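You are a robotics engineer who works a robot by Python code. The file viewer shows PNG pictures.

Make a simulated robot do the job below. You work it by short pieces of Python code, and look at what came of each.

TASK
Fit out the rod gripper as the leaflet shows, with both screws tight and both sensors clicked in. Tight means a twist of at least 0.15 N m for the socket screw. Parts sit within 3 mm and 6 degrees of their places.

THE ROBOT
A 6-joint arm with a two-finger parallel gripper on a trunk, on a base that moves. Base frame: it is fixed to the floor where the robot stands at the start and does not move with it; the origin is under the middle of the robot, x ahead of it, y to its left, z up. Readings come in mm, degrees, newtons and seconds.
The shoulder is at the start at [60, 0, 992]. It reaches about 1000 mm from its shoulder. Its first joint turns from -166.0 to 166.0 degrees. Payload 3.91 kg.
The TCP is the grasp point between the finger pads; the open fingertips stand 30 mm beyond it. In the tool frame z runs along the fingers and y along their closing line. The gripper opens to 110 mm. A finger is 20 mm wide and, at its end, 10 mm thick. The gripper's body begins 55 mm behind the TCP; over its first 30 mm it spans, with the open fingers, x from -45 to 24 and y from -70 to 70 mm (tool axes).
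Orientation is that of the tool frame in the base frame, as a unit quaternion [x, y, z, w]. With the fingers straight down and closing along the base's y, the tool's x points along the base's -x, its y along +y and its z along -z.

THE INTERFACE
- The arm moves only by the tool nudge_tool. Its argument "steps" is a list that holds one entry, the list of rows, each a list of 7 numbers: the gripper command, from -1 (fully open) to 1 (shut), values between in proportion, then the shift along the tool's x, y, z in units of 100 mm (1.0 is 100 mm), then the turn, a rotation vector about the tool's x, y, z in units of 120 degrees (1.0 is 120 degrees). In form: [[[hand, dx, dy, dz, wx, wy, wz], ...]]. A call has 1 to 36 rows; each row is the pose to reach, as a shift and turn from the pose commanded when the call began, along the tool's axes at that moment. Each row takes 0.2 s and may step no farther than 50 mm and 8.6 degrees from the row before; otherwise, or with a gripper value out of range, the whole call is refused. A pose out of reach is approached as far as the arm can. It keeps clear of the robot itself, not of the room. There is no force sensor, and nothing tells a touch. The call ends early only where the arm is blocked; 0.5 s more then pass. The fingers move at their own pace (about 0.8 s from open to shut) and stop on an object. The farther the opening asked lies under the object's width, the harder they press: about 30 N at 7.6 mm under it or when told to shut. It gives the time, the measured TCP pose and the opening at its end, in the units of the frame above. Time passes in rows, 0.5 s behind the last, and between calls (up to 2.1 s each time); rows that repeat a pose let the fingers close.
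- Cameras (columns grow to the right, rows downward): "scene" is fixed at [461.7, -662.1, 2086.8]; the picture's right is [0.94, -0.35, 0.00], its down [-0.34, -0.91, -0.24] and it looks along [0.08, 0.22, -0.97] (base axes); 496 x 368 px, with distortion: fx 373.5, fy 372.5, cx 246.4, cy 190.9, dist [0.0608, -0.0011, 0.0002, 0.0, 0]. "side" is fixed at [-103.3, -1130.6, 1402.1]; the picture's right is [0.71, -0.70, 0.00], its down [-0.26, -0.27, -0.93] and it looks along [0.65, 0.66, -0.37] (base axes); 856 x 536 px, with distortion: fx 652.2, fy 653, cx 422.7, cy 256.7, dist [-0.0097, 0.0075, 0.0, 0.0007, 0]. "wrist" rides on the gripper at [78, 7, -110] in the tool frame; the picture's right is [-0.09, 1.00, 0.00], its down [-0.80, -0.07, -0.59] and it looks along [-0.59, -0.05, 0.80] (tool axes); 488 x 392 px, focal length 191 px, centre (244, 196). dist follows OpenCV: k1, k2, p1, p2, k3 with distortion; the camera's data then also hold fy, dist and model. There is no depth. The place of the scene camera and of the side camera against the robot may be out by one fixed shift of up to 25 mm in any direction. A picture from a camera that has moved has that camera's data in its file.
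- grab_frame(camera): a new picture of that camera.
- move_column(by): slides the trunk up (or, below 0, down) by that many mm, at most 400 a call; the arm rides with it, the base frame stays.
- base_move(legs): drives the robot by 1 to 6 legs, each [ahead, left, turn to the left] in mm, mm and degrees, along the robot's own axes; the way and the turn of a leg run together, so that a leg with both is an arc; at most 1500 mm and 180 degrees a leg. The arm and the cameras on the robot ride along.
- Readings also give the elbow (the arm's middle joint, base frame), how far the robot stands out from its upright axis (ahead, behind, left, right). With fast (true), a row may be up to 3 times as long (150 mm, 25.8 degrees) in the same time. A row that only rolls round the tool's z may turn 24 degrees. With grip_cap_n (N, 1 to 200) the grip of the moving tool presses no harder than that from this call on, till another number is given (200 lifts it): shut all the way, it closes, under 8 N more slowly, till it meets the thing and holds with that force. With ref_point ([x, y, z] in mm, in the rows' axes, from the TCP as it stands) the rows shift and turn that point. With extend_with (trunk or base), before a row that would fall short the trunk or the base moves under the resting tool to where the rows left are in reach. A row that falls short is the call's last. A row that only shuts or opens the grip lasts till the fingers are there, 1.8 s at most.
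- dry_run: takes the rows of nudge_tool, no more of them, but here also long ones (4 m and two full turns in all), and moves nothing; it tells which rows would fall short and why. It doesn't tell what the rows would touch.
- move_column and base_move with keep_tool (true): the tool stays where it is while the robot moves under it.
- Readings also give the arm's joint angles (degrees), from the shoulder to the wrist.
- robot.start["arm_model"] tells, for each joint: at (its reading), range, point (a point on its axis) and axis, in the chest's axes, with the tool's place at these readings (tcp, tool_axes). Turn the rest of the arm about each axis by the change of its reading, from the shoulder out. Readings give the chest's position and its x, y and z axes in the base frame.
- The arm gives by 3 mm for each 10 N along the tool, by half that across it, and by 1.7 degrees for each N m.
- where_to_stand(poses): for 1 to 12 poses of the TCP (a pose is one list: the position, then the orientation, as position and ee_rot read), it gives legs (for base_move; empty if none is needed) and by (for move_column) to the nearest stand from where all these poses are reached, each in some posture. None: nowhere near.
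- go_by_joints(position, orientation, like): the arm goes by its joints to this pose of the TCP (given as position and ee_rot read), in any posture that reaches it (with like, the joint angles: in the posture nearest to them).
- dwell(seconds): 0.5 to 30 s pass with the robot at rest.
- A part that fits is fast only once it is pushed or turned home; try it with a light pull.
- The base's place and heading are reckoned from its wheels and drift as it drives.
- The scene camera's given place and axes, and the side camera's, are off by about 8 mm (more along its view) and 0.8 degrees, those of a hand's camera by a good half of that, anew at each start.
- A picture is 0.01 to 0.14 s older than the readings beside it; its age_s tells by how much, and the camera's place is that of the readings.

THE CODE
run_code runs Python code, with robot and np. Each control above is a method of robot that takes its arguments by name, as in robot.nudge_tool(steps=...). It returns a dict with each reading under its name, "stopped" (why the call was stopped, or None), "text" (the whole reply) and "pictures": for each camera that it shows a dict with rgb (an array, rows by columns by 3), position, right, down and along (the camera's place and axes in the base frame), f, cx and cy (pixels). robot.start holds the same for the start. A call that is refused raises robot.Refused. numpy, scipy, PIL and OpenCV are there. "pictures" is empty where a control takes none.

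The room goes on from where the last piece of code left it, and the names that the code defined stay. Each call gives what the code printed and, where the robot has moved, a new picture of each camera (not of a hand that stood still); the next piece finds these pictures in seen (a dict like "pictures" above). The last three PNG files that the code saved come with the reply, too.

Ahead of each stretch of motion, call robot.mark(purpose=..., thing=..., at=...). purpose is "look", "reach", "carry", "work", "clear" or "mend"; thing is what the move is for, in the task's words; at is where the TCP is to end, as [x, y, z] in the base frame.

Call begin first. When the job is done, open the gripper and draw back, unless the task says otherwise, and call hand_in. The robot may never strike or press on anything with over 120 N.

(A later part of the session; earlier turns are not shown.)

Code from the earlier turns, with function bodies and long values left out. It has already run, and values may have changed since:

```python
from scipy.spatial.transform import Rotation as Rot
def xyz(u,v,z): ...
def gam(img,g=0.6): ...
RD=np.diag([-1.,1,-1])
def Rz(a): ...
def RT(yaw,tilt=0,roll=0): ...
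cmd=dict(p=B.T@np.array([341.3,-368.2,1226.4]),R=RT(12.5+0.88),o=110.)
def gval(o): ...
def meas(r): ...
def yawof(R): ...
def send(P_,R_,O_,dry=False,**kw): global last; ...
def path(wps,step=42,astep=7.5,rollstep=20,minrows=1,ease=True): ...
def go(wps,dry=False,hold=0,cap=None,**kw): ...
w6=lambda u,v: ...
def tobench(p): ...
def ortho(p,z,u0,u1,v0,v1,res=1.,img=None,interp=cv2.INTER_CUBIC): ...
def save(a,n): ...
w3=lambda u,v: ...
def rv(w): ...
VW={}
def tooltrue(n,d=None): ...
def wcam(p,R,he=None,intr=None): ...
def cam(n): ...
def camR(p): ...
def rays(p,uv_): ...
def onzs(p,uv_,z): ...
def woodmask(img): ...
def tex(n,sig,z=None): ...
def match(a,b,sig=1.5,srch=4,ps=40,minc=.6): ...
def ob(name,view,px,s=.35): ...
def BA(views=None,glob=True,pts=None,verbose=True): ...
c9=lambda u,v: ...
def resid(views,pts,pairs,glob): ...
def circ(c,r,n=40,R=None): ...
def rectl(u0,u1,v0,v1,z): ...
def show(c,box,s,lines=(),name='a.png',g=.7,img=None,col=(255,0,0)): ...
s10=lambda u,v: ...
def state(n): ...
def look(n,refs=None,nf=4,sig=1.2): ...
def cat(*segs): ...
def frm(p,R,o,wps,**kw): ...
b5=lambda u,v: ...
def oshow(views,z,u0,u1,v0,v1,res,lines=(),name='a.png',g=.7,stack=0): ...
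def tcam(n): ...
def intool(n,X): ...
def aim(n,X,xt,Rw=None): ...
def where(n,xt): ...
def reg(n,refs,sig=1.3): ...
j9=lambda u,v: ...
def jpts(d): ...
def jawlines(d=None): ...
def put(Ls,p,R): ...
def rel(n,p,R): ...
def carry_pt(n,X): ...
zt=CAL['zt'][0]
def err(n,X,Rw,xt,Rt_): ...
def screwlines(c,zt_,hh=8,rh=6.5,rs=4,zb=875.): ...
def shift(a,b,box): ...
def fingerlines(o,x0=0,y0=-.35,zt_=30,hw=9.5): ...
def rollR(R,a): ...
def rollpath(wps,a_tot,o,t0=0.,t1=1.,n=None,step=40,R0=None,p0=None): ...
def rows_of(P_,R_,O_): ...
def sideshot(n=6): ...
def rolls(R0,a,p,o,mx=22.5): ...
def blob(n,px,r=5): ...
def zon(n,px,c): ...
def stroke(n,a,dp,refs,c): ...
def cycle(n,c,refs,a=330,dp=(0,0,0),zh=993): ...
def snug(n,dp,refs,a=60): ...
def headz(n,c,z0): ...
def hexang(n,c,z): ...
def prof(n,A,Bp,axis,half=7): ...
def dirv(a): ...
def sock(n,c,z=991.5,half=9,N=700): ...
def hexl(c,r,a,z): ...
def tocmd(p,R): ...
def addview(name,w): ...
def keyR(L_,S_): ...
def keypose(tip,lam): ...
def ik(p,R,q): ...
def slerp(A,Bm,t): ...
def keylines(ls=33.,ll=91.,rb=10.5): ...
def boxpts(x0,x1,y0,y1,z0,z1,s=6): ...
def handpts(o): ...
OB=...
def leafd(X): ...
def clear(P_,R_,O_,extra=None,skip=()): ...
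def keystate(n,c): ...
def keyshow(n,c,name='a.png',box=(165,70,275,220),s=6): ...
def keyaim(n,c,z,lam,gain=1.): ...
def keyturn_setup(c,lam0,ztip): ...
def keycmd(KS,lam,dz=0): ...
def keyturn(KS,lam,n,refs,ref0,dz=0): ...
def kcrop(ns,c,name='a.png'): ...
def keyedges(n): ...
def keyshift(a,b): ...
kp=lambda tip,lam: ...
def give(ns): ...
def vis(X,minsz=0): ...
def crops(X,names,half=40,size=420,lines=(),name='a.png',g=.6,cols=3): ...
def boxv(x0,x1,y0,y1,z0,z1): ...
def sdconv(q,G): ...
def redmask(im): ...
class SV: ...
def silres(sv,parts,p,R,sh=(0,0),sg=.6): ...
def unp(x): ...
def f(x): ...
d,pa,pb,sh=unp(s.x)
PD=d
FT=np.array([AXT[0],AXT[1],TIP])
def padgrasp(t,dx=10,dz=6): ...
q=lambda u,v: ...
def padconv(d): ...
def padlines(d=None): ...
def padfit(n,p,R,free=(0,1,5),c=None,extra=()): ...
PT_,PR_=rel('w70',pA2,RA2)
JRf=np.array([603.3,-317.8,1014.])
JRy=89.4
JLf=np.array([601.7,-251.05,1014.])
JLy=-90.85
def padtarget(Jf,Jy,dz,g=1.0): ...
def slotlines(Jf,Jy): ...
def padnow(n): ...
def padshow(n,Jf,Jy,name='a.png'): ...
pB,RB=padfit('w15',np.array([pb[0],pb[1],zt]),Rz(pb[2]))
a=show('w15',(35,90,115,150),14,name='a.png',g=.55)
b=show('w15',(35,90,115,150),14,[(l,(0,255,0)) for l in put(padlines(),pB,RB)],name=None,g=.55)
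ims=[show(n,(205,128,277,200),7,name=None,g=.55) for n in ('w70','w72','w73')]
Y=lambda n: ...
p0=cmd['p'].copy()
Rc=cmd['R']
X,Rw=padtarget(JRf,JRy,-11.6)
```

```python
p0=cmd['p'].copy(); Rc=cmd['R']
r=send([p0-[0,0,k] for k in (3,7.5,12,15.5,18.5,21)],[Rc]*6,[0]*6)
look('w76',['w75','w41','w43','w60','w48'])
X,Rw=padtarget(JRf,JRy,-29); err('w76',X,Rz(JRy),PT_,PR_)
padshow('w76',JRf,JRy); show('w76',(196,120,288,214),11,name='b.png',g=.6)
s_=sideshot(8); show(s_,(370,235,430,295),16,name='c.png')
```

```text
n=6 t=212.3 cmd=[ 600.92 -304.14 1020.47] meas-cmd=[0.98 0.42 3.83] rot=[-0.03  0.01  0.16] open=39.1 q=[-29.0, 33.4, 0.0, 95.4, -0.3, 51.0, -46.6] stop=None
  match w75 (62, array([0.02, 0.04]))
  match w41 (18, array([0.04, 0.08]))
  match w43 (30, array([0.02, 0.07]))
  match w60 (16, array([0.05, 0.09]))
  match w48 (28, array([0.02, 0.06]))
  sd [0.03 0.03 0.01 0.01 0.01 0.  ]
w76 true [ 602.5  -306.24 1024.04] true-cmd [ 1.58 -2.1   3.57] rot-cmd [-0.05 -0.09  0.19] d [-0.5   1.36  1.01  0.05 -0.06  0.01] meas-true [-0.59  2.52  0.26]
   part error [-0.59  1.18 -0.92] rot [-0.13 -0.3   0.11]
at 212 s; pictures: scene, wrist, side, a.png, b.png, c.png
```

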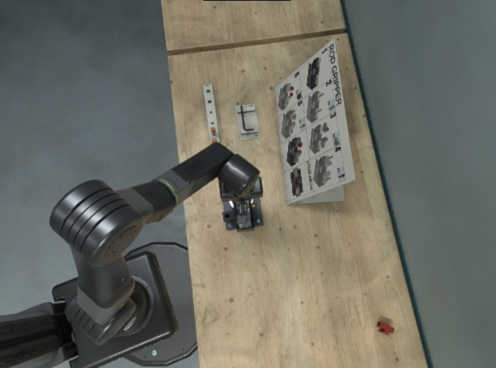

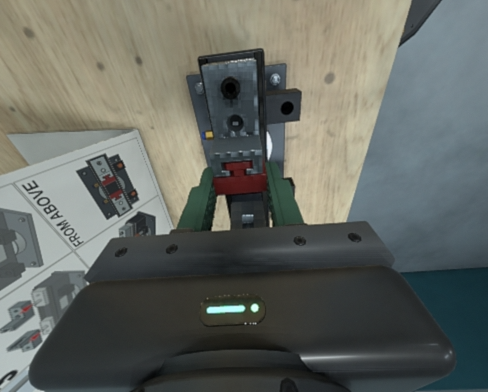

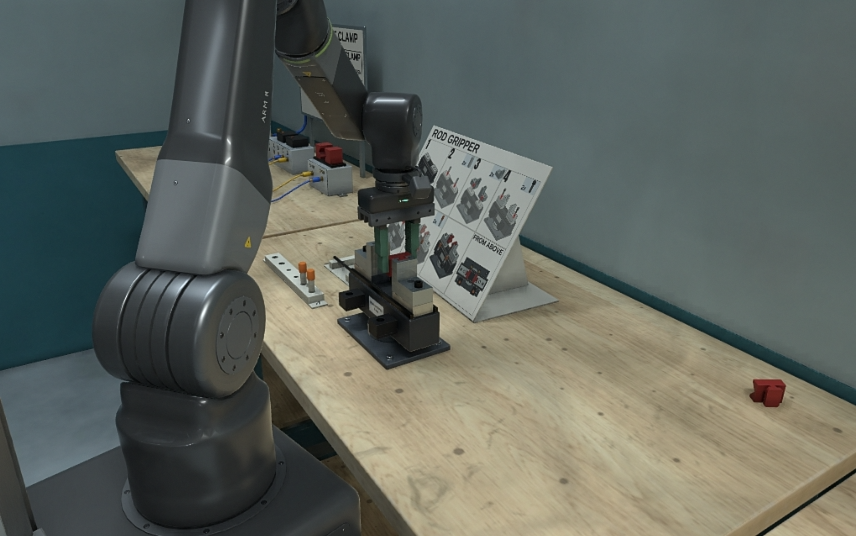

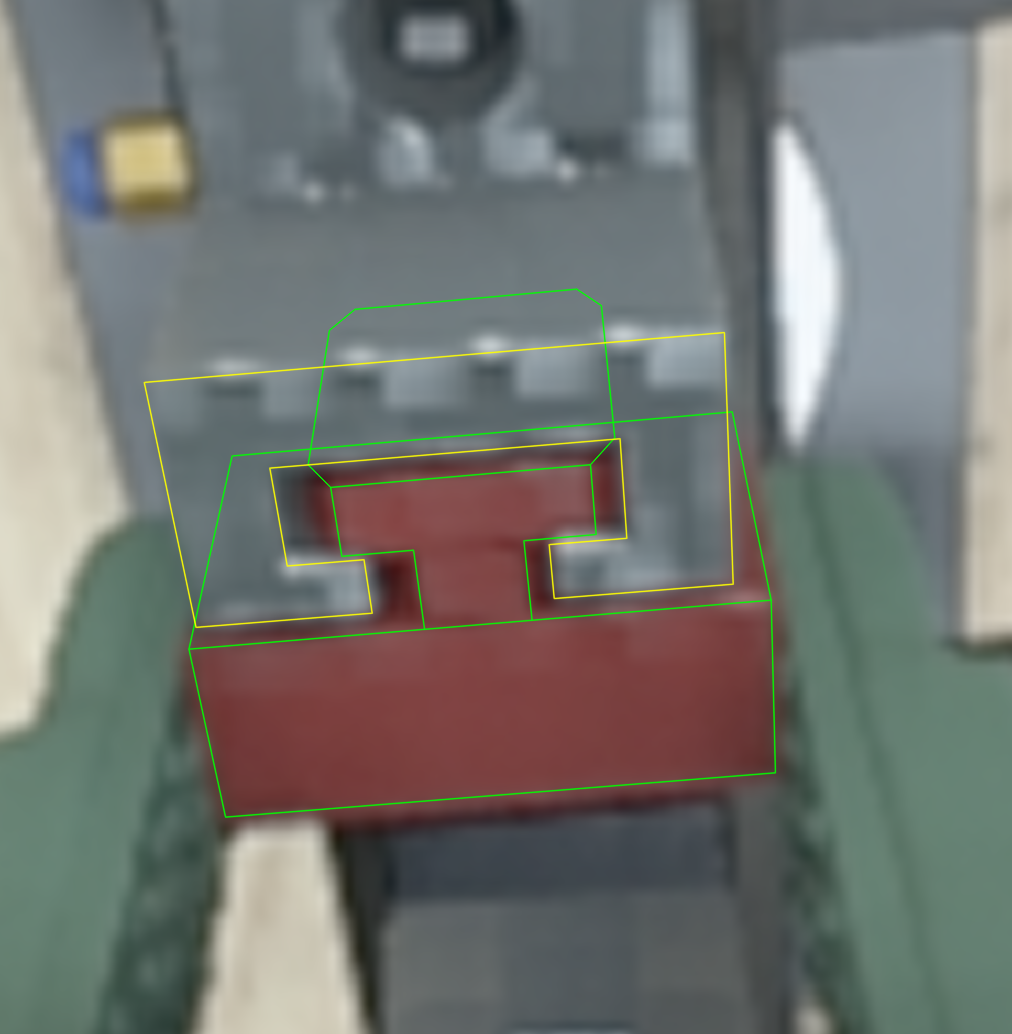

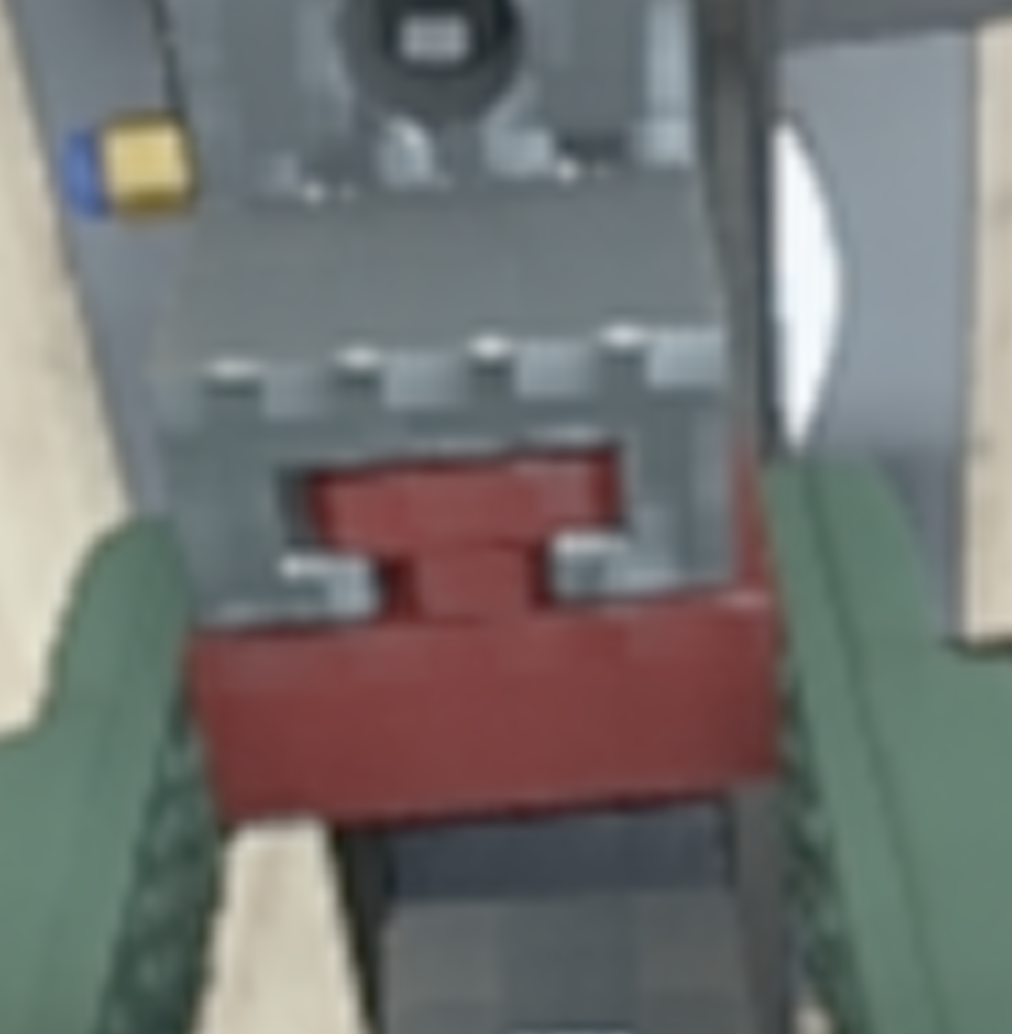

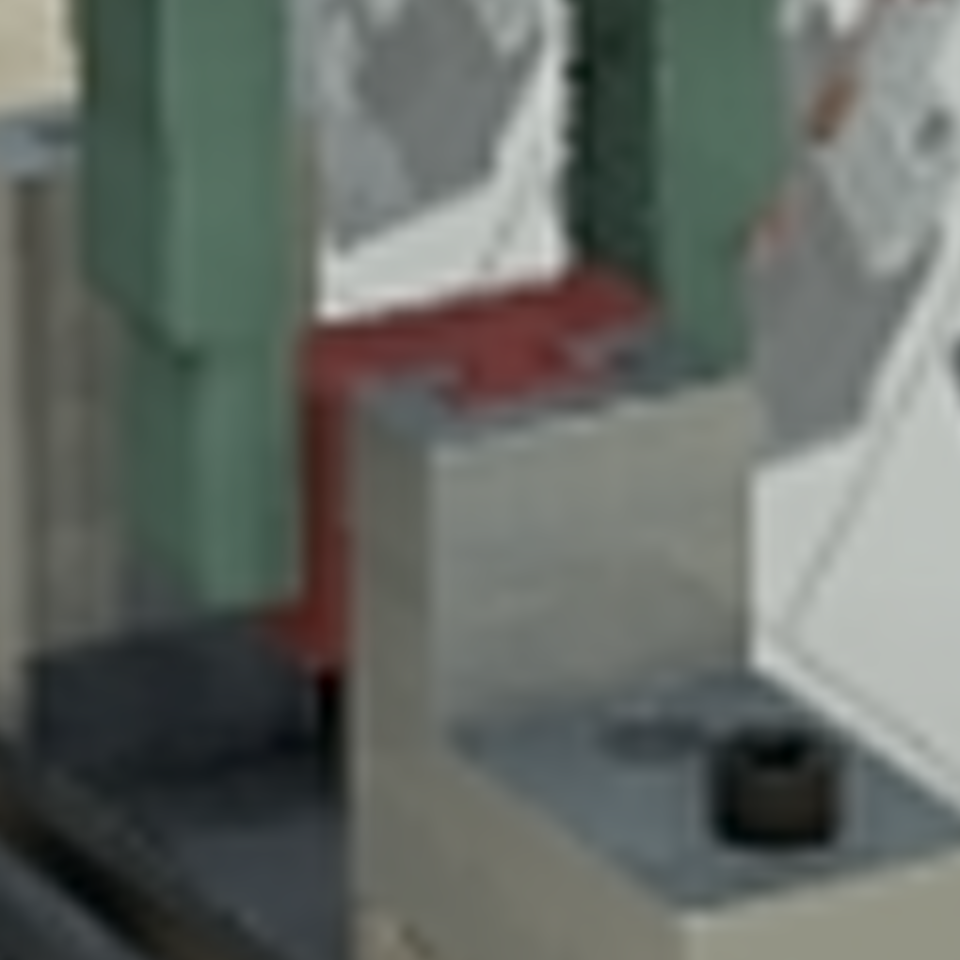

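```python
p0=cmd['p'].copy(); Rc=cmd['R']
OB['padR']=(583,623,-318,-301,984,1013)
pl=p0+[0,0,3]
seg1=cat(([pl,pl],[Rc]*2,[0,56]),frm(pl,Rc,56,[(pl+[0,1,20],Rc,56),(pl+[3,1,48],Rc,58)],step=28))
p1=seg1[0][-1]
yB=np.degrees(np.arctan2(RB[1,0],RB[0,0])); print(pB,yB)
gB,RgB=padgrasp([pB[0],pB[1],yB]); cB=tocmd(gB,RgB)
seg2=frm(p1,Rc,58,[(np.array([680,-375,1078.]),RT(83),60),(np.array([850,-575,1030.]),RT(66),60),(cB+[-12,14,75],RgB,60),(cB+[0,0,35],RgB,60),(cB,RgB,60)],step=44)
del OB['padB']
for p,c in zip(seg1[0]+seg2[0],clear(*cat(seg1,seg2))): print(np.round(p),c)
r=send(*cat(seg1,seg2),dry=True)
```

```text
[ 969.82 -729.45  857.46] 57.308943839861485
[ 601. -304. 1023.] (0.0, 'tips', 'padR')
[ 601. -304. 1023.] (0.0, 'tips', 'padR')
[ 601. -303. 1048.] (2.0, 'tips', 'padR')
[ 604. -303. 1071.] (25.3, 'tips', 'upR')
[ 622. -319. 1074.] (27.6, 'tips', 'upR')
[ 653. -348. 1077.] (30.7, 'tips', 'upR')
[ 683. -378. 1078.] (48.7, 'tips', 'upR')
[ 712. -410. 1076.] (80.8, 'tips', 'jawR')
[ 740. -442. 1070.] (106.3, 'tips', 'jawR')
[ 767. -474. 1062.] (131.1, 'body', 'leaflet')
[ 794. -507. 1052.] (155.4, 'body', 'leaflet')
[ 821. -540. 1042.] (151.7, 'tips', 'table')
[ 847. -572. 1031.] (141.2, 'tips', 'table')
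[ 876. -605. 1021.] (131.1, 'tips', 'table')
[ 906. -640. 1010.] (120.1, 'tips', 'table')
[ 934. -673.  996.] (106.6, 'tips', 'table')
[ 956. -700.  979.] (88.8, 'tips', 'table')
[ 972. -718.  948.] (57.9, 'tips', 'table')
[ 974. -721.  914.] (23.6, 'tips', 'table')
[ 974. -721.  896.] (6.1, 'tips', 'table')
20 every row is in reach
at 212 s; pictures: scene, wrist, side
```

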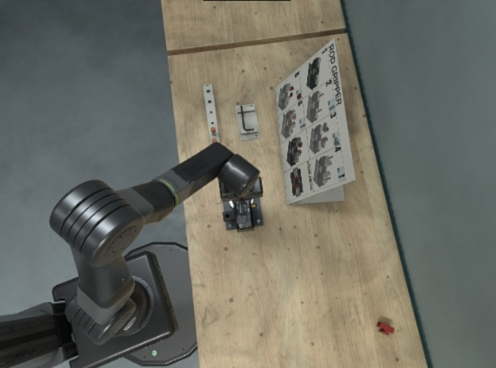

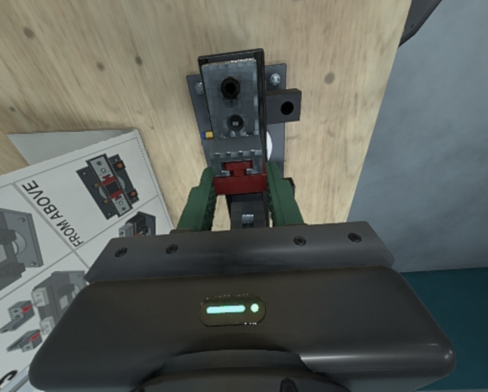

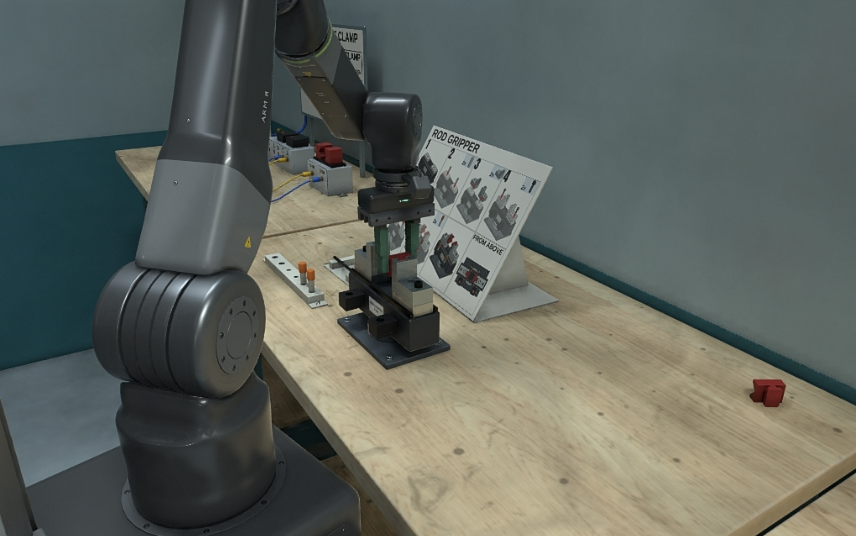

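```python
robot.mark(purpose='clear',thing='first pad',at=xyz(*p1).tolist())
seg1=cat(([pl,pl],[Rc]*2,[0,56]),([pl+[0,0,12],pl+[0,1,33],p1],[Rc]*3,[56,57,58]))
r=send(*seg1)
look('w77',['w76','w71','w43','w60','w48'])
show('w77',(190,60,290,170),9,[(l,(255,255,0)) for l in slotlines(JRf,JRy)]+[(l,(0,255,0)) for l in put(padlines(),JRf+Rz(JRy)@[1.5,0,-30],Rz(JRy))[:3]],name='a.png',g=.6)
assert r['stopped'] is None and r['opening']>50
robot.mark(purpose='reach',thing='second pad',at=xyz(*cB).tolist())
r=send(*seg2)
look('w78',['w15','w16','w21','side','w70'])
pB2,RB2=padfit('w78',pB,RB)
print('tip centre in pad frame',(where('w78',FT)-pB2)@RB2, 'yaw',yawof(tooltrue('w78')[1]),np.degrees(np.arctan2(RB2[1,0],RB2[0,0])))
show('w78',(196,130,288,214),11,[(l,(0,255,0)) for l in put(padlines(),pB2,RB2)],name='b.png',g=.55)
```

```text
n=5 t=214.4 cmd=[ 603.92 -303.14 1071.47] meas-cmd=[ 1.52  0.1  -1.67] rot=[-0.1  -0.08  0.16] open=57.8 q=[-28.8, 29.3, 0.0, 92.0, -0.3, 58.7, -46.8] stop=None
  match w76 (57, array([0.01, 0.05]))
  match w71 (66, array([0.01, 0.04]))
  match w43 (33, array([0.02, 0.08]))
  match w60 (17, array([0.04, 0.05]))
  match w48 (38, array([0.02, 0.04]))
  sd [0.03 0.04 0.01 0.01 0.01 0.  ]
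w77 true [ 606.4  -304.65 1071.41] true-cmd [ 2.48 -1.51 -0.06] rot-cmd [-0.15 -0.03  0.19] d [-2.59 -0.25 -0.73  0.1   0.03 -0.04] meas-true [-0.96  1.61 -1.61]
n=16 t=218.8 cmd=[ 974.22 -720.64  895.96] meas-cmd=[ 1.38  0.94 -0.36] rot=[0.12 0.23 0.37] open=59.7 q=[20.9, 81.4, 0.0, 19.6, 0.2, 79.1, -65.1] stop=None
  match w15 (13, array([0.09, 0.17]))
  match w16 (7, array([0.13, 0.12]))
  match w21 (9, array([0.03, 0.07]))
  match side (10, array([0.04, 0.19]))
  match w70 (11, array([0.04, 0.02]))
  sd [0.05 0.08 0.12 0.04 0.05 0.02]
w78 true [ 975.75 -720.9   895.7 ] true-cmd [ 1.53 -0.27 -0.27] rot-cmd [0.22 0.27 0.26] d [-1.    1.34  0.38 -0.04 -0.05  0.05] meas-true [-0.15  1.2  -0.1 ]
  padfit [ 0.4   0.57 -0.33] 10.7
tip centre in pad frame [11.63 -1.02  5.03] yaw 57.56795686765089 56.98351202498968
at 219 s; pictures: scene, wrist, side, a.png, b.png
```

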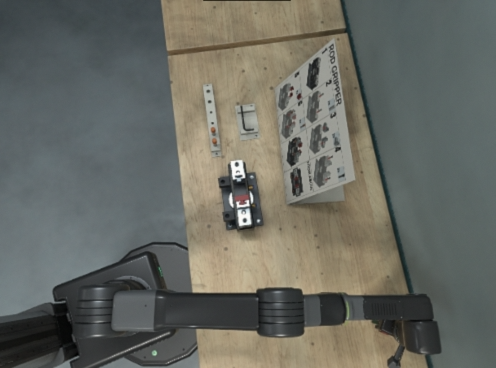

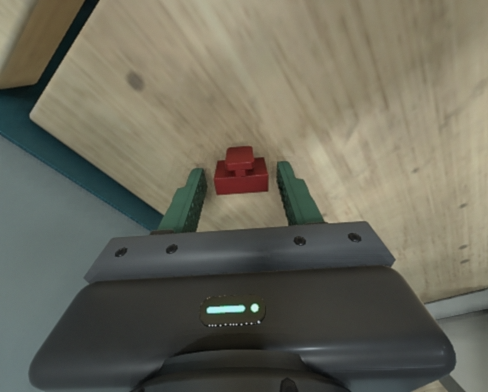

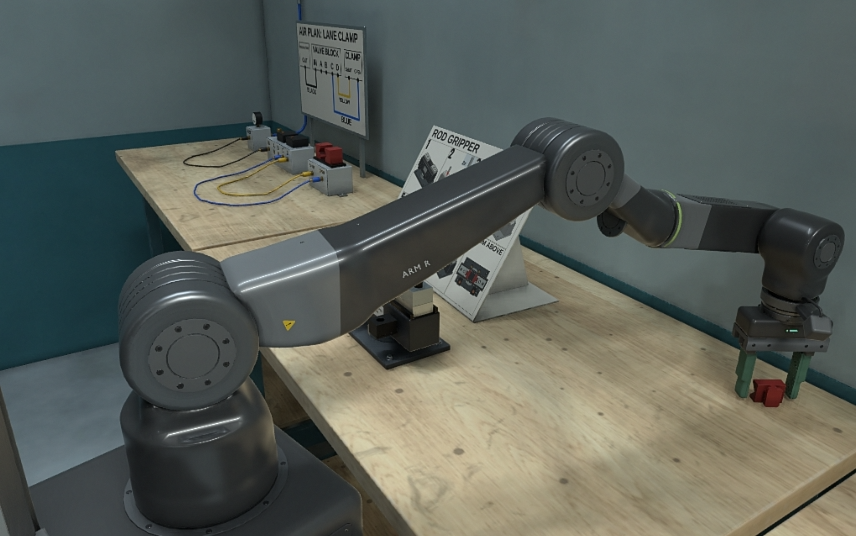

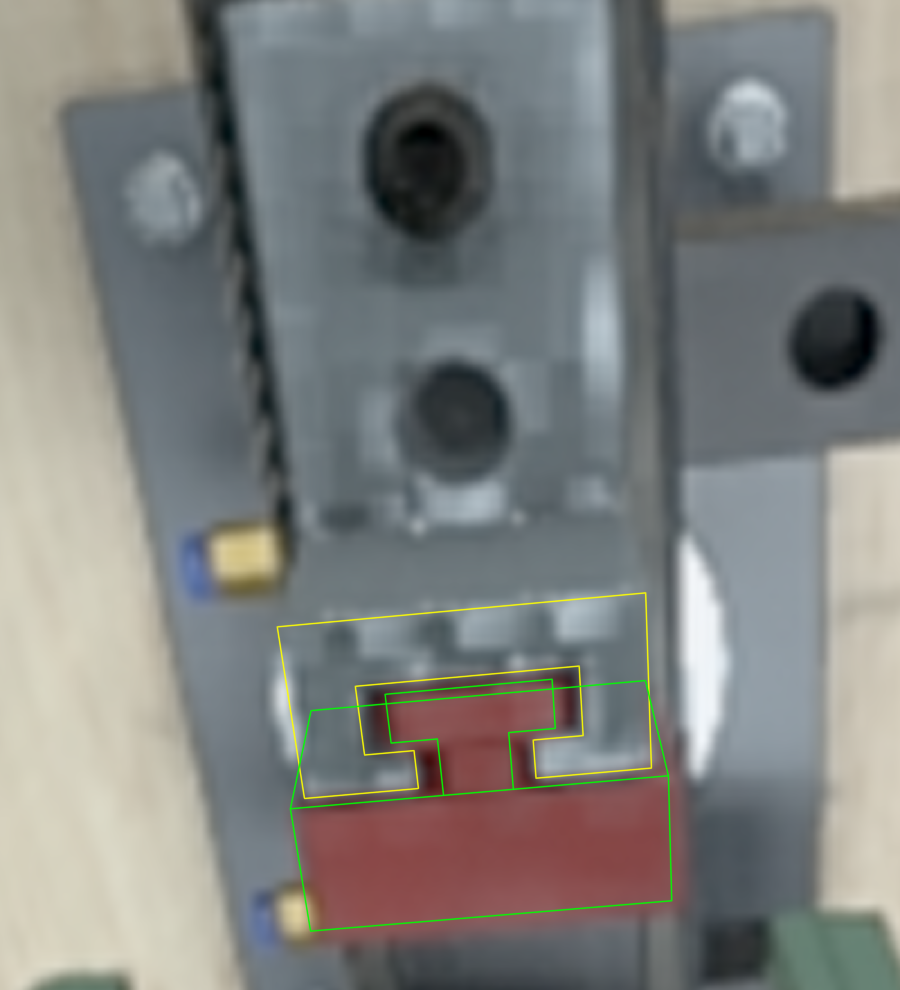

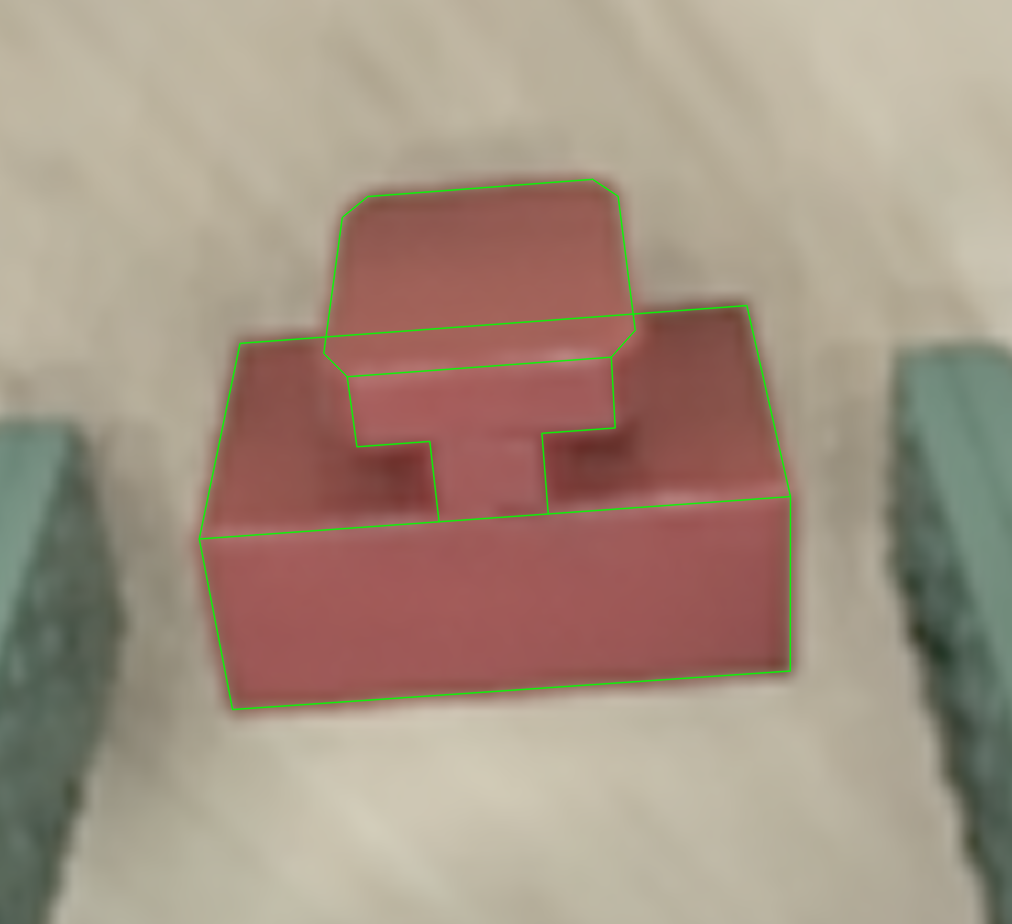

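```python
Rw=RB2@RT(0); pc,Rc=aim('w78',pB2+RB2@[10.9,0,5.5],FT,Rw); print(pc-cmd['p'])
r=send([pc,pc,pc],[Rc]*3,[50,0,0])
look('w79',['w78','w15','w16','w21','side'])
pB3,RB3=padfit('w79',pB2,RB2)
PT1,PR1=PT_,PR_
PT_,PR_=rel('w79',pB3,RB3); print(PT_,Rot.from_matrix(RD@PR_).as_rotvec(degrees=True))
print('tip centre in pad frame',(where('w79',FT)-pB3)@RB3)
show('w79',(196,130,288,214),11,[(l,(0,255,0)) for l in put(padlines(),pB3,RB3)],name='a.png',g=.55)
```

```text
[-1.42  0.08  0.47]
n=3 t=220.2 cmd=[ 972.8  -720.56  896.43] meas-cmd=[ 0.51  1.47 -0.13] rot=[0.13 0.2  0.08] open=39.1 q=[20.9, 80.8, 0.0, 20.8, -0.2, 78.3, -64.2] stop=None
  match w78 (35, array([0.02, 0.02]))
  match w15 (13, array([0.09, 0.18]))
  match w16 (7, array([0.09, 0.18]))
  match w21 (9, array([0.04, 0.05]))
  match side (12, array([0.05, 0.18]))
  sd [0.03 0.02 0.04 0.02 0.03 0.01]
w79 true [ 973.76 -720.92  897.49] true-cmd [ 0.96 -0.36  1.06] rot-cmd [0.05 0.39 0.13] d [-1.57  1.93  1.56 -0.1   0.03  0.07] meas-true [-0.45  1.83 -1.19]
  padfit [0.15 0.66 0.06] 19.4
[ 8.61 -0.15 40.06] [-0.01 -0.22  0.19]
tip centre in pad frame [10.23 -0.24  6.82]
at 220 s; pictures: scene, wrist, side, a.png
```

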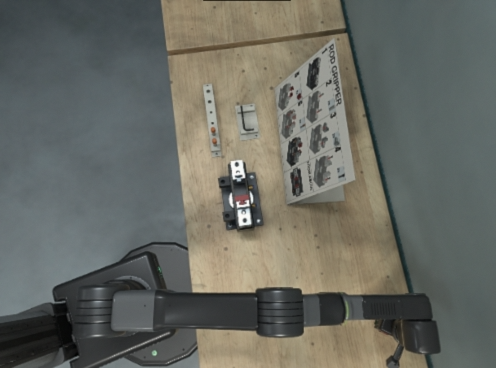

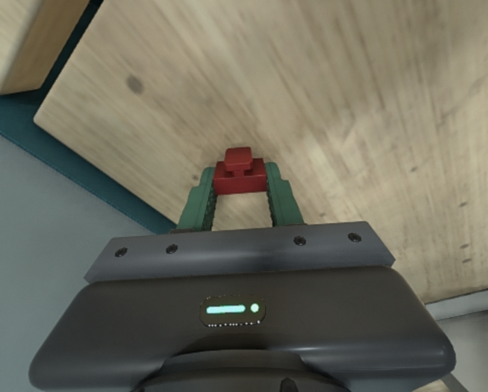

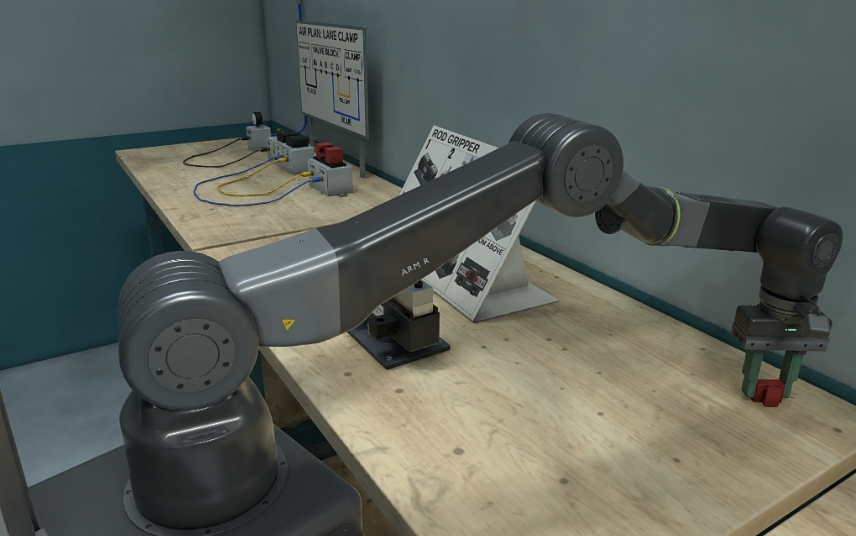

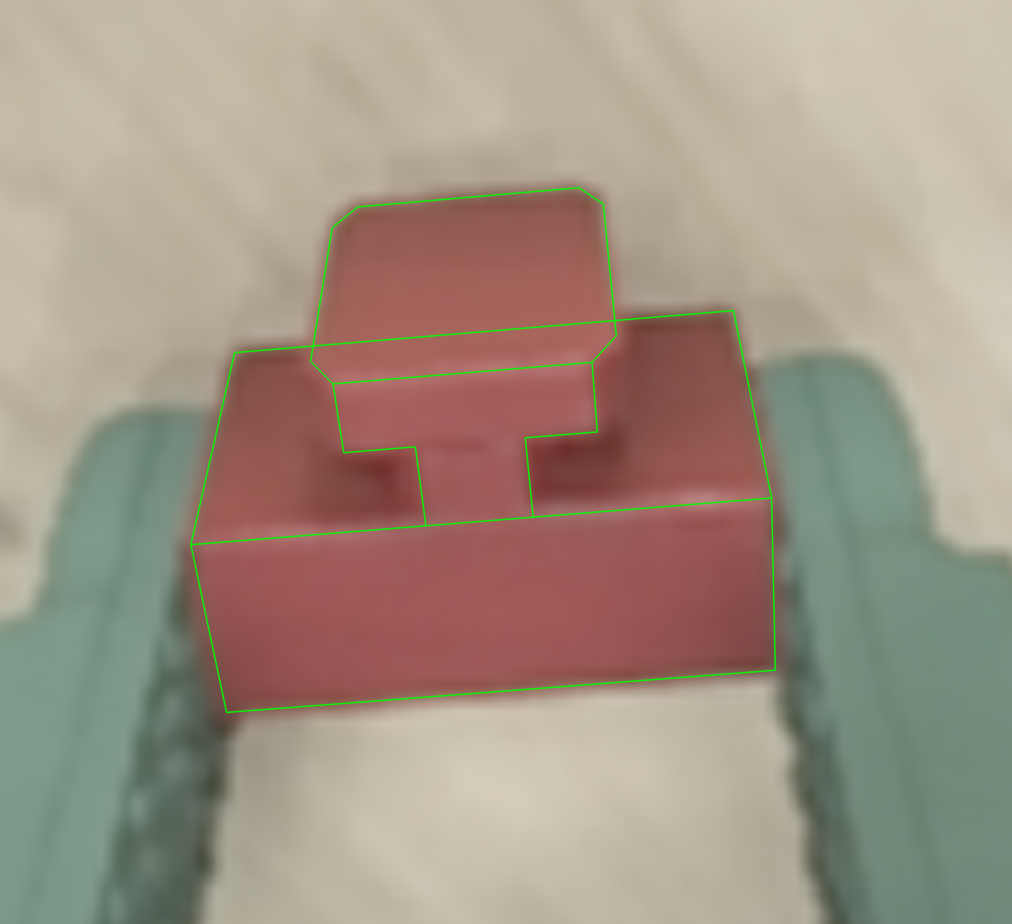

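```python
X,Rw=padtarget(JLf,JLy,4.5,g=1.6); ph=tocmd(X-Rw@PT_,Rw)
p0=cmd['p'].copy()
wps=[(p0+[-3,2,20],cmd['R'],0),(np.array([915,-655,975.]),RT(36),0),(np.array([790,-510,1055.]),RT(-12),0),(np.array([680,-365,1085.]),RT(-58),0),(ph+[14,-22,26],Rz(4)@Rw,0),(ph+[0,0,11],Rw,0),(ph,Rw,0)]
seg=path(wps,step=40,astep=8)
held=np.vstack(padconv(PD))@PR_.T+PT_
print([(np.round(p).tolist(),c) for p,c in zip(seg[0],clear(seg[0],seg[1],[39]*len(seg[0]),extra=held))])
r=send(*seg,dry=True)
assert 'every row is in reach' in r['text']
assert min(c[0] for c in clear(seg[0][3:-3],seg[1][3:-3],[39]*40,extra=held))>20
robot.mark(purpose='carry',thing='second pad',at=xyz(*(ph-[0,0,34.5])).tolist())
r=send(*seg)
look('w80',['w17','w20','w23','w25','w28','w49','w52'])
padshow('w80',JLf,JLy); show('w80',(196,120,288,214),11,name='b.png',g=.6)
err('w80',X,Rz(JLy),PT_,PR_)
```

```text
[([969.0, -718.0, 918.0], (21.5, 'held', 'table')), ([951.0, -698.0, 946.0], (48.9, 'held', 'table')), ([925.0, -667.0, 967.0], (70.2, 'held', 'table')), ([902.0, -641.0, 985.0], (88.4, 'held', 'table')), ([881.0, -615.0, 1002.0], (105.4, 'held', 'table')), ([859.0, -591.0, 1018.0], (121.0, 'held', 'table')), ([837.0, -566.0, 1032.0], (135.0, 'held', 'table')), ([815.0, -540.0, 1044.0], (147.0, 'held', 'table')), ([794.0, -515.0, 1053.0], (133.6, 'body', 'leaflet')), ([773.0, -489.0, 1061.0], (121.8, 'body', 'leaflet')), ([753.0, -462.0, 1069.0], (114.2, 'body', 'leaflet')), ([733.0, -436.0, 1076.0], (111.6, 'body', 'leaflet')), ([714.0, -409.0, 1081.0], (94.1, 'held', 'jawR')), ([694.0, -383.0, 1084.0], (72.1, 'held', 'upR')), ([675.0, -358.0, 1085.0], (49.5, 'held', 'upR')), ([656.0, -336.0, 1085.0], (34.6, 'held', 'upR')), ([637.0, -314.0, 1085.0], (31.3, 'held', 'upR')), ([618.0, -290.0, 1084.0], (32.1, 'held',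 'padR')), ([601.0, -264.0, 1073.0], (19.5, 'held', 'upL')), ([600.0, -263.0, 1058.0], (4.5, 'held', 'upL'))]
20 every row is in reach
n=20 t=225.3 cmd=[ 600.28 -262.59 1057.82] meas-cmd=[-0.   -0.52  2.08] rot=[-0.06  0.03 -0.02] open=39.1 q=[-32.6, 32.3, 0.0, 89.4, 0.2, 58.1, 137.1] stop=None
  match w17 (43, array([0.02, 0.07]))
  match w20 (38, array([0.03, 0.08]))
  match w23 (66, array([0.03, 0.06]))
  match w25 (62, array([0.03, 0.07]))
  match w28 (37, array([0.04, 0.1 ]))
  match w49 (12, array([0.05, 0.12]))
  match w52 (3, array([0.04, 0.02]))
  sd [0.02 0.03 0.01 0.01 0.   0.  ]
w80 true [ 601.36 -262.23 1059.35] true-cmd [1.08 0.37 1.53] rot-cmd [-0.02 -0.03 -0.09] d [ 0.56 -1.59 -0.34  0.04  0.02 -0.04] meas-true [-1.08 -0.89  0.55]
   part error [-0.27 -0.83  0.82] rot [-0.02 -0.03 -0.09]
at 225 s; pictures: scene, wrist, side, a.png, b.png
```

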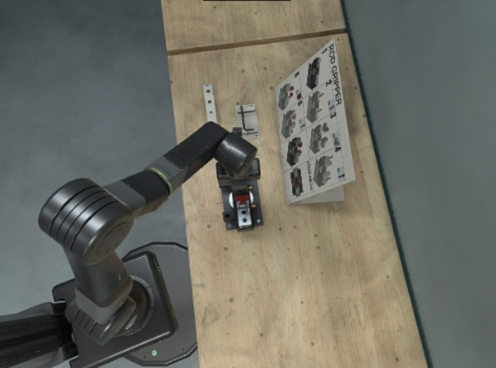

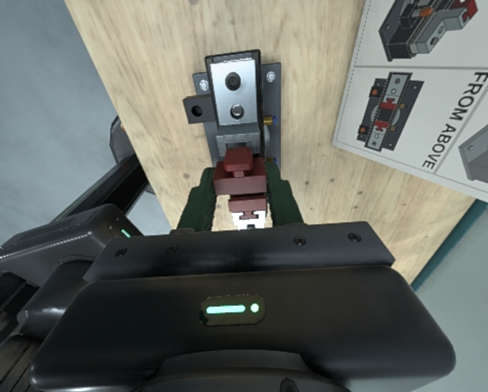

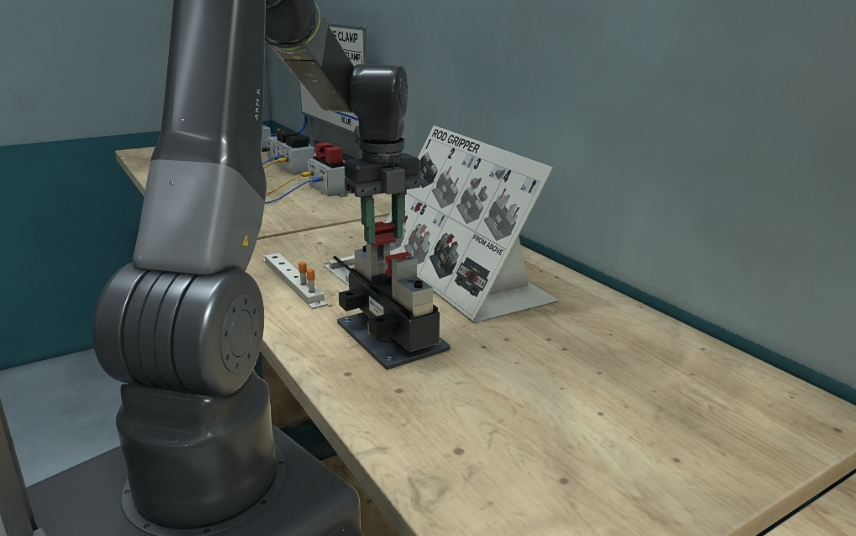

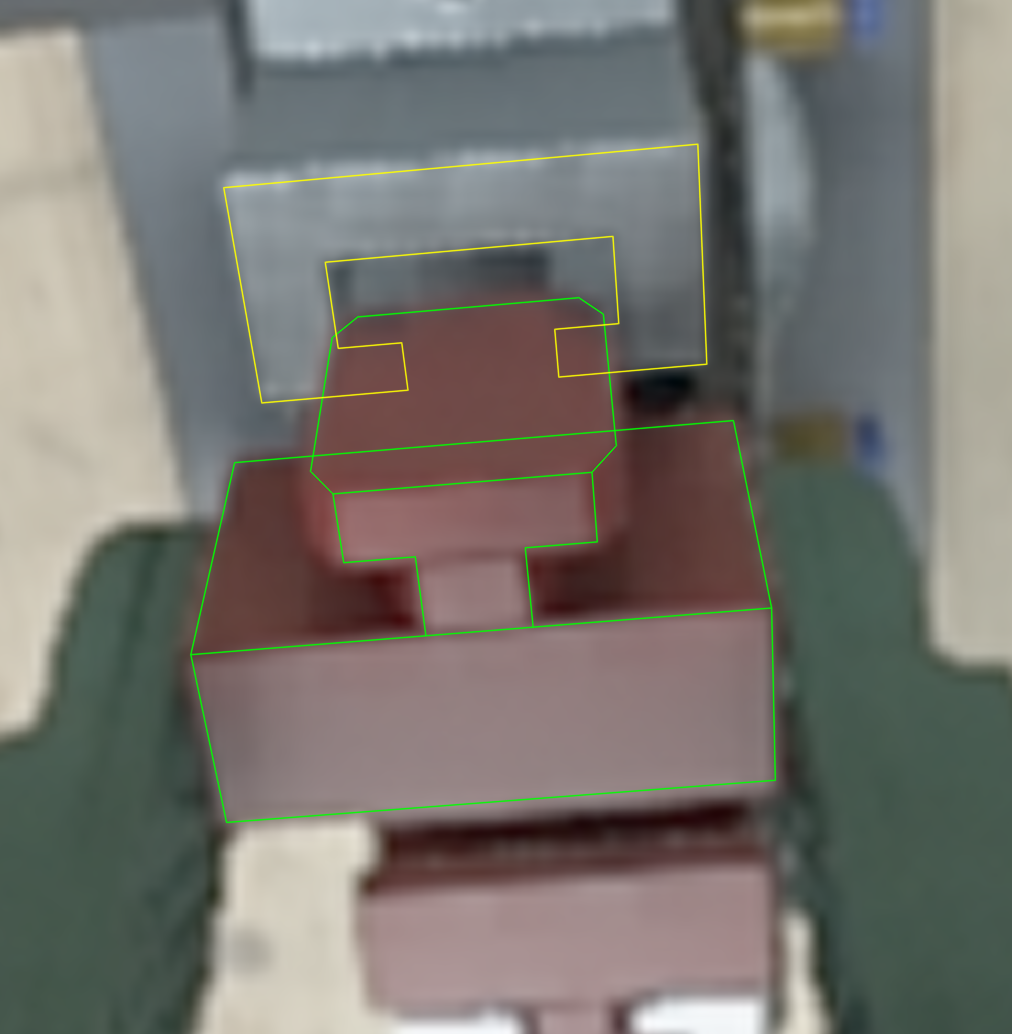

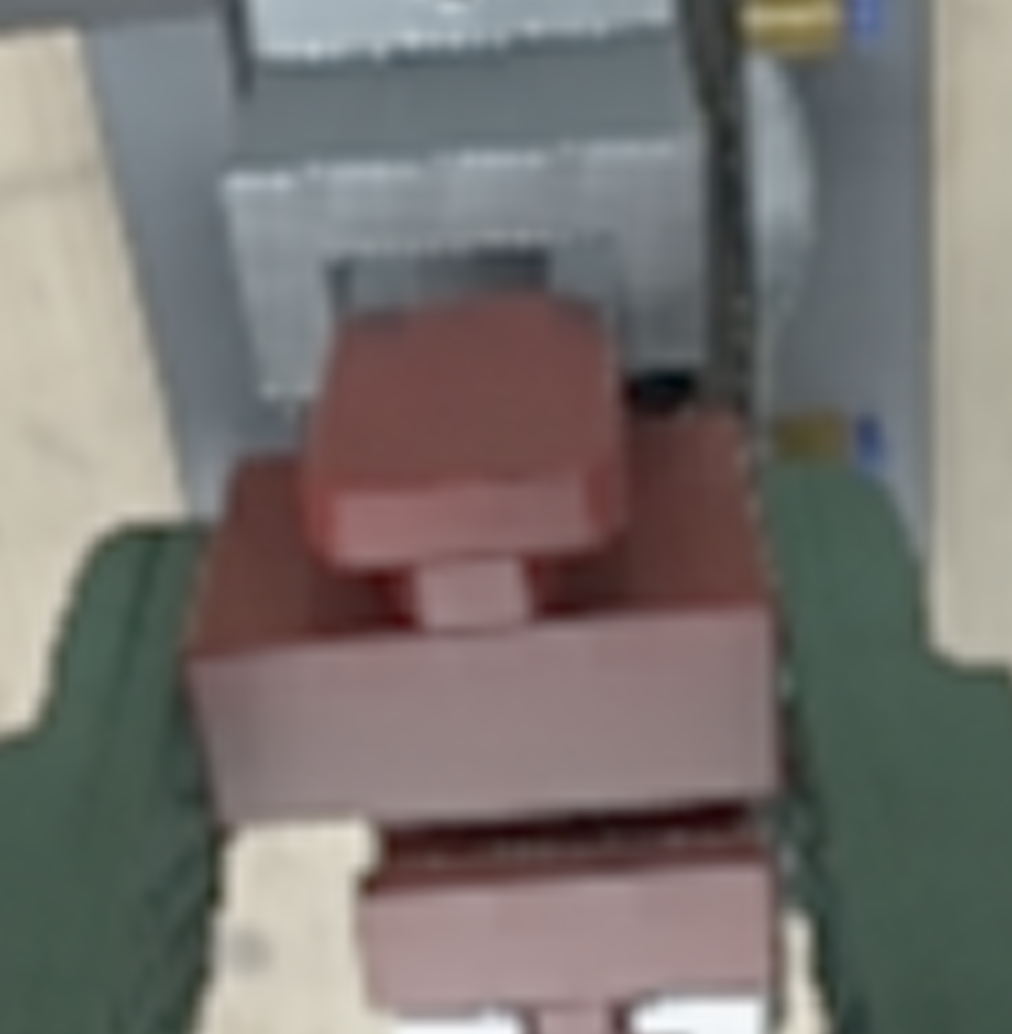

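```python
p0=cmd['p'].copy(); Rc=cmd['R']
r=send([p0+d for d in ([.2,.5,-2],[.27,.73,-4.2],[.27,.73,-6.5],[.27,.73,-9.5])],[Rc]*4,[0]*4)
look('w81',['w80','w17','w23','w25','w28'])
X,Rw=padtarget(JLf,JLy,5.3-9.5,g=1.7); err('w81',X,Rz(JLy),PT_,PR_)
padshow('w81',JLf,JLy)
```

```text
n=4 t=226.4 cmd=[ 600.55 -261.86 1048.32] meas-cmd=[-0.54  0.43  1.58] rot=[-0.06  0.03 -0.02] open=39.1 q=[-32.8, 33.2, 0.0, 89.8, 0.1, 56.9, 137.2] stop=None
  match w80 (80, array([0.01, 0.04]))
  match w17 (43, array([0.02, 0.08]))
  match w23 (60, array([0.03, 0.05]))
  match w25 (56, array([0.02, 0.05]))
  match w28 (37, array([0.05, 0.09]))
  sd [0.02 0.03 0.01 0.01 0.   0.  ]
w81 true [ 601.44 -260.81 1050.53] true-cmd [0.89 1.06 2.21] rot-cmd [-0.05 -0.05 -0.06] d [ 1.64 -1.08  0.01 -0.04  0.   -0.01] meas-true [-1.43 -0.63 -0.63]
   part error [-0.18  0.67  0.7 ] rot [-0.05 -0.05 -0.06]
at 226 s; pictures: scene, wrist, side, a.png
```

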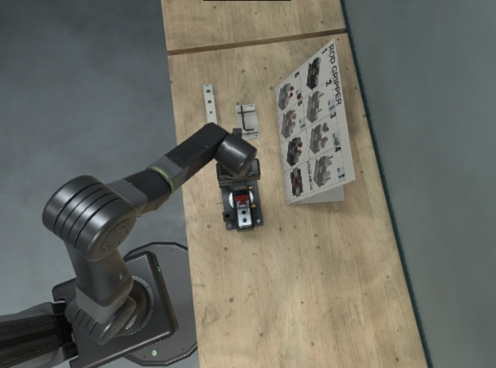

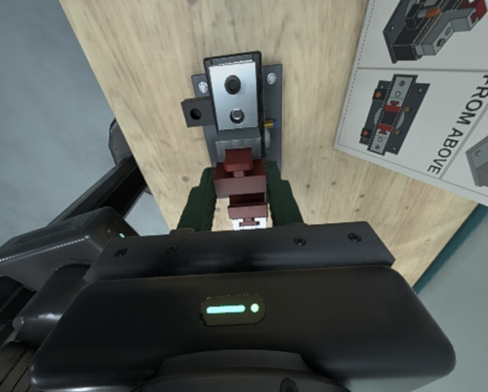

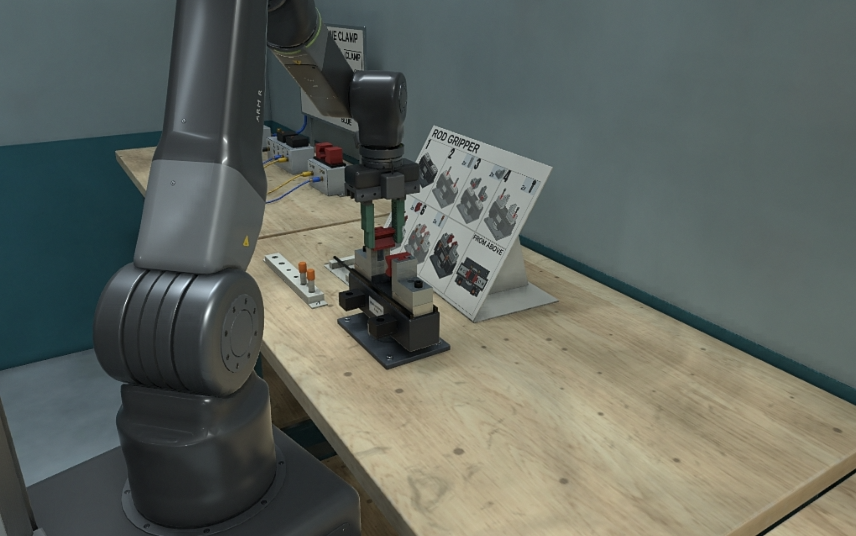

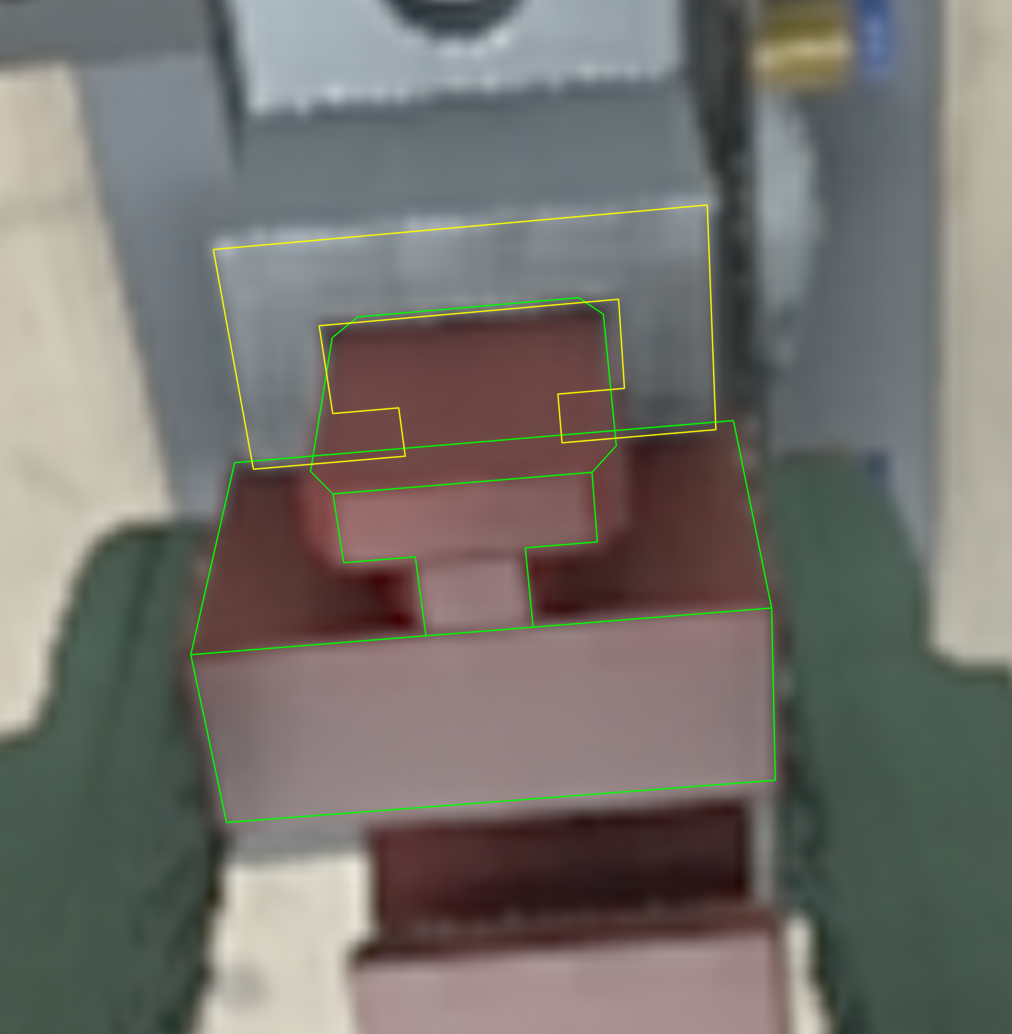

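```python
p0=cmd['p']+[.1,-.4,0]; Rc=cmd['R']
r=send([p0-[0,0,k] for k in (2.5,6.5,11.5,16.5,21,24.5,27.5,30)],[Rc]*8,[0]*8)
look('w82',['w81','w17','w20','w25','w28'])
X,Rw=padtarget(JLf,JLy,-30,g=1.5); err('w82',X,Rz(JLy),PT_,PR_)
padshow('w82',JLf,JLy)
s_=sideshot(8); show(s_,(350,225,430,295),13,name='c.png')
```

```text
n=8 t=228.3 cmd=[ 600.65 -262.26 1018.32] meas-cmd=[-1.12  1.13  4.68] rot=[ 0.28 -0.1  -0.02] open=39.1 q=[-32.7, 35.7, 0.0, 91.3, 0.3, 52.5, 137.0] stop=None
  match w81 (67, array([0.02, 0.03]))
  match w17 (42, array([0.01, 0.06]))
  match w20 (38, array([0.03, 0.06]))
  match w25 (44, array([0.03, 0.07]))
  match w28 (31, array([0.05, 0.11]))
  sd [0.02 0.02 0.01 0.01 0.   0.  ]
w82 true [ 601.53 -261.13 1023.95] true-cmd [0.88 1.14 5.63] rot-cmd [ 0.3  -0.21 -0.06] d [ 1.62 -1.77  0.52 -0.19  0.03 -0.03] meas-true [-2.   -0.   -0.95]
   part error [ 0.03  0.4  -0.03] rot [ 0.3  -0.21 -0.06]
at 228 s; pictures: scene, wrist, side, a.png, c.png
```

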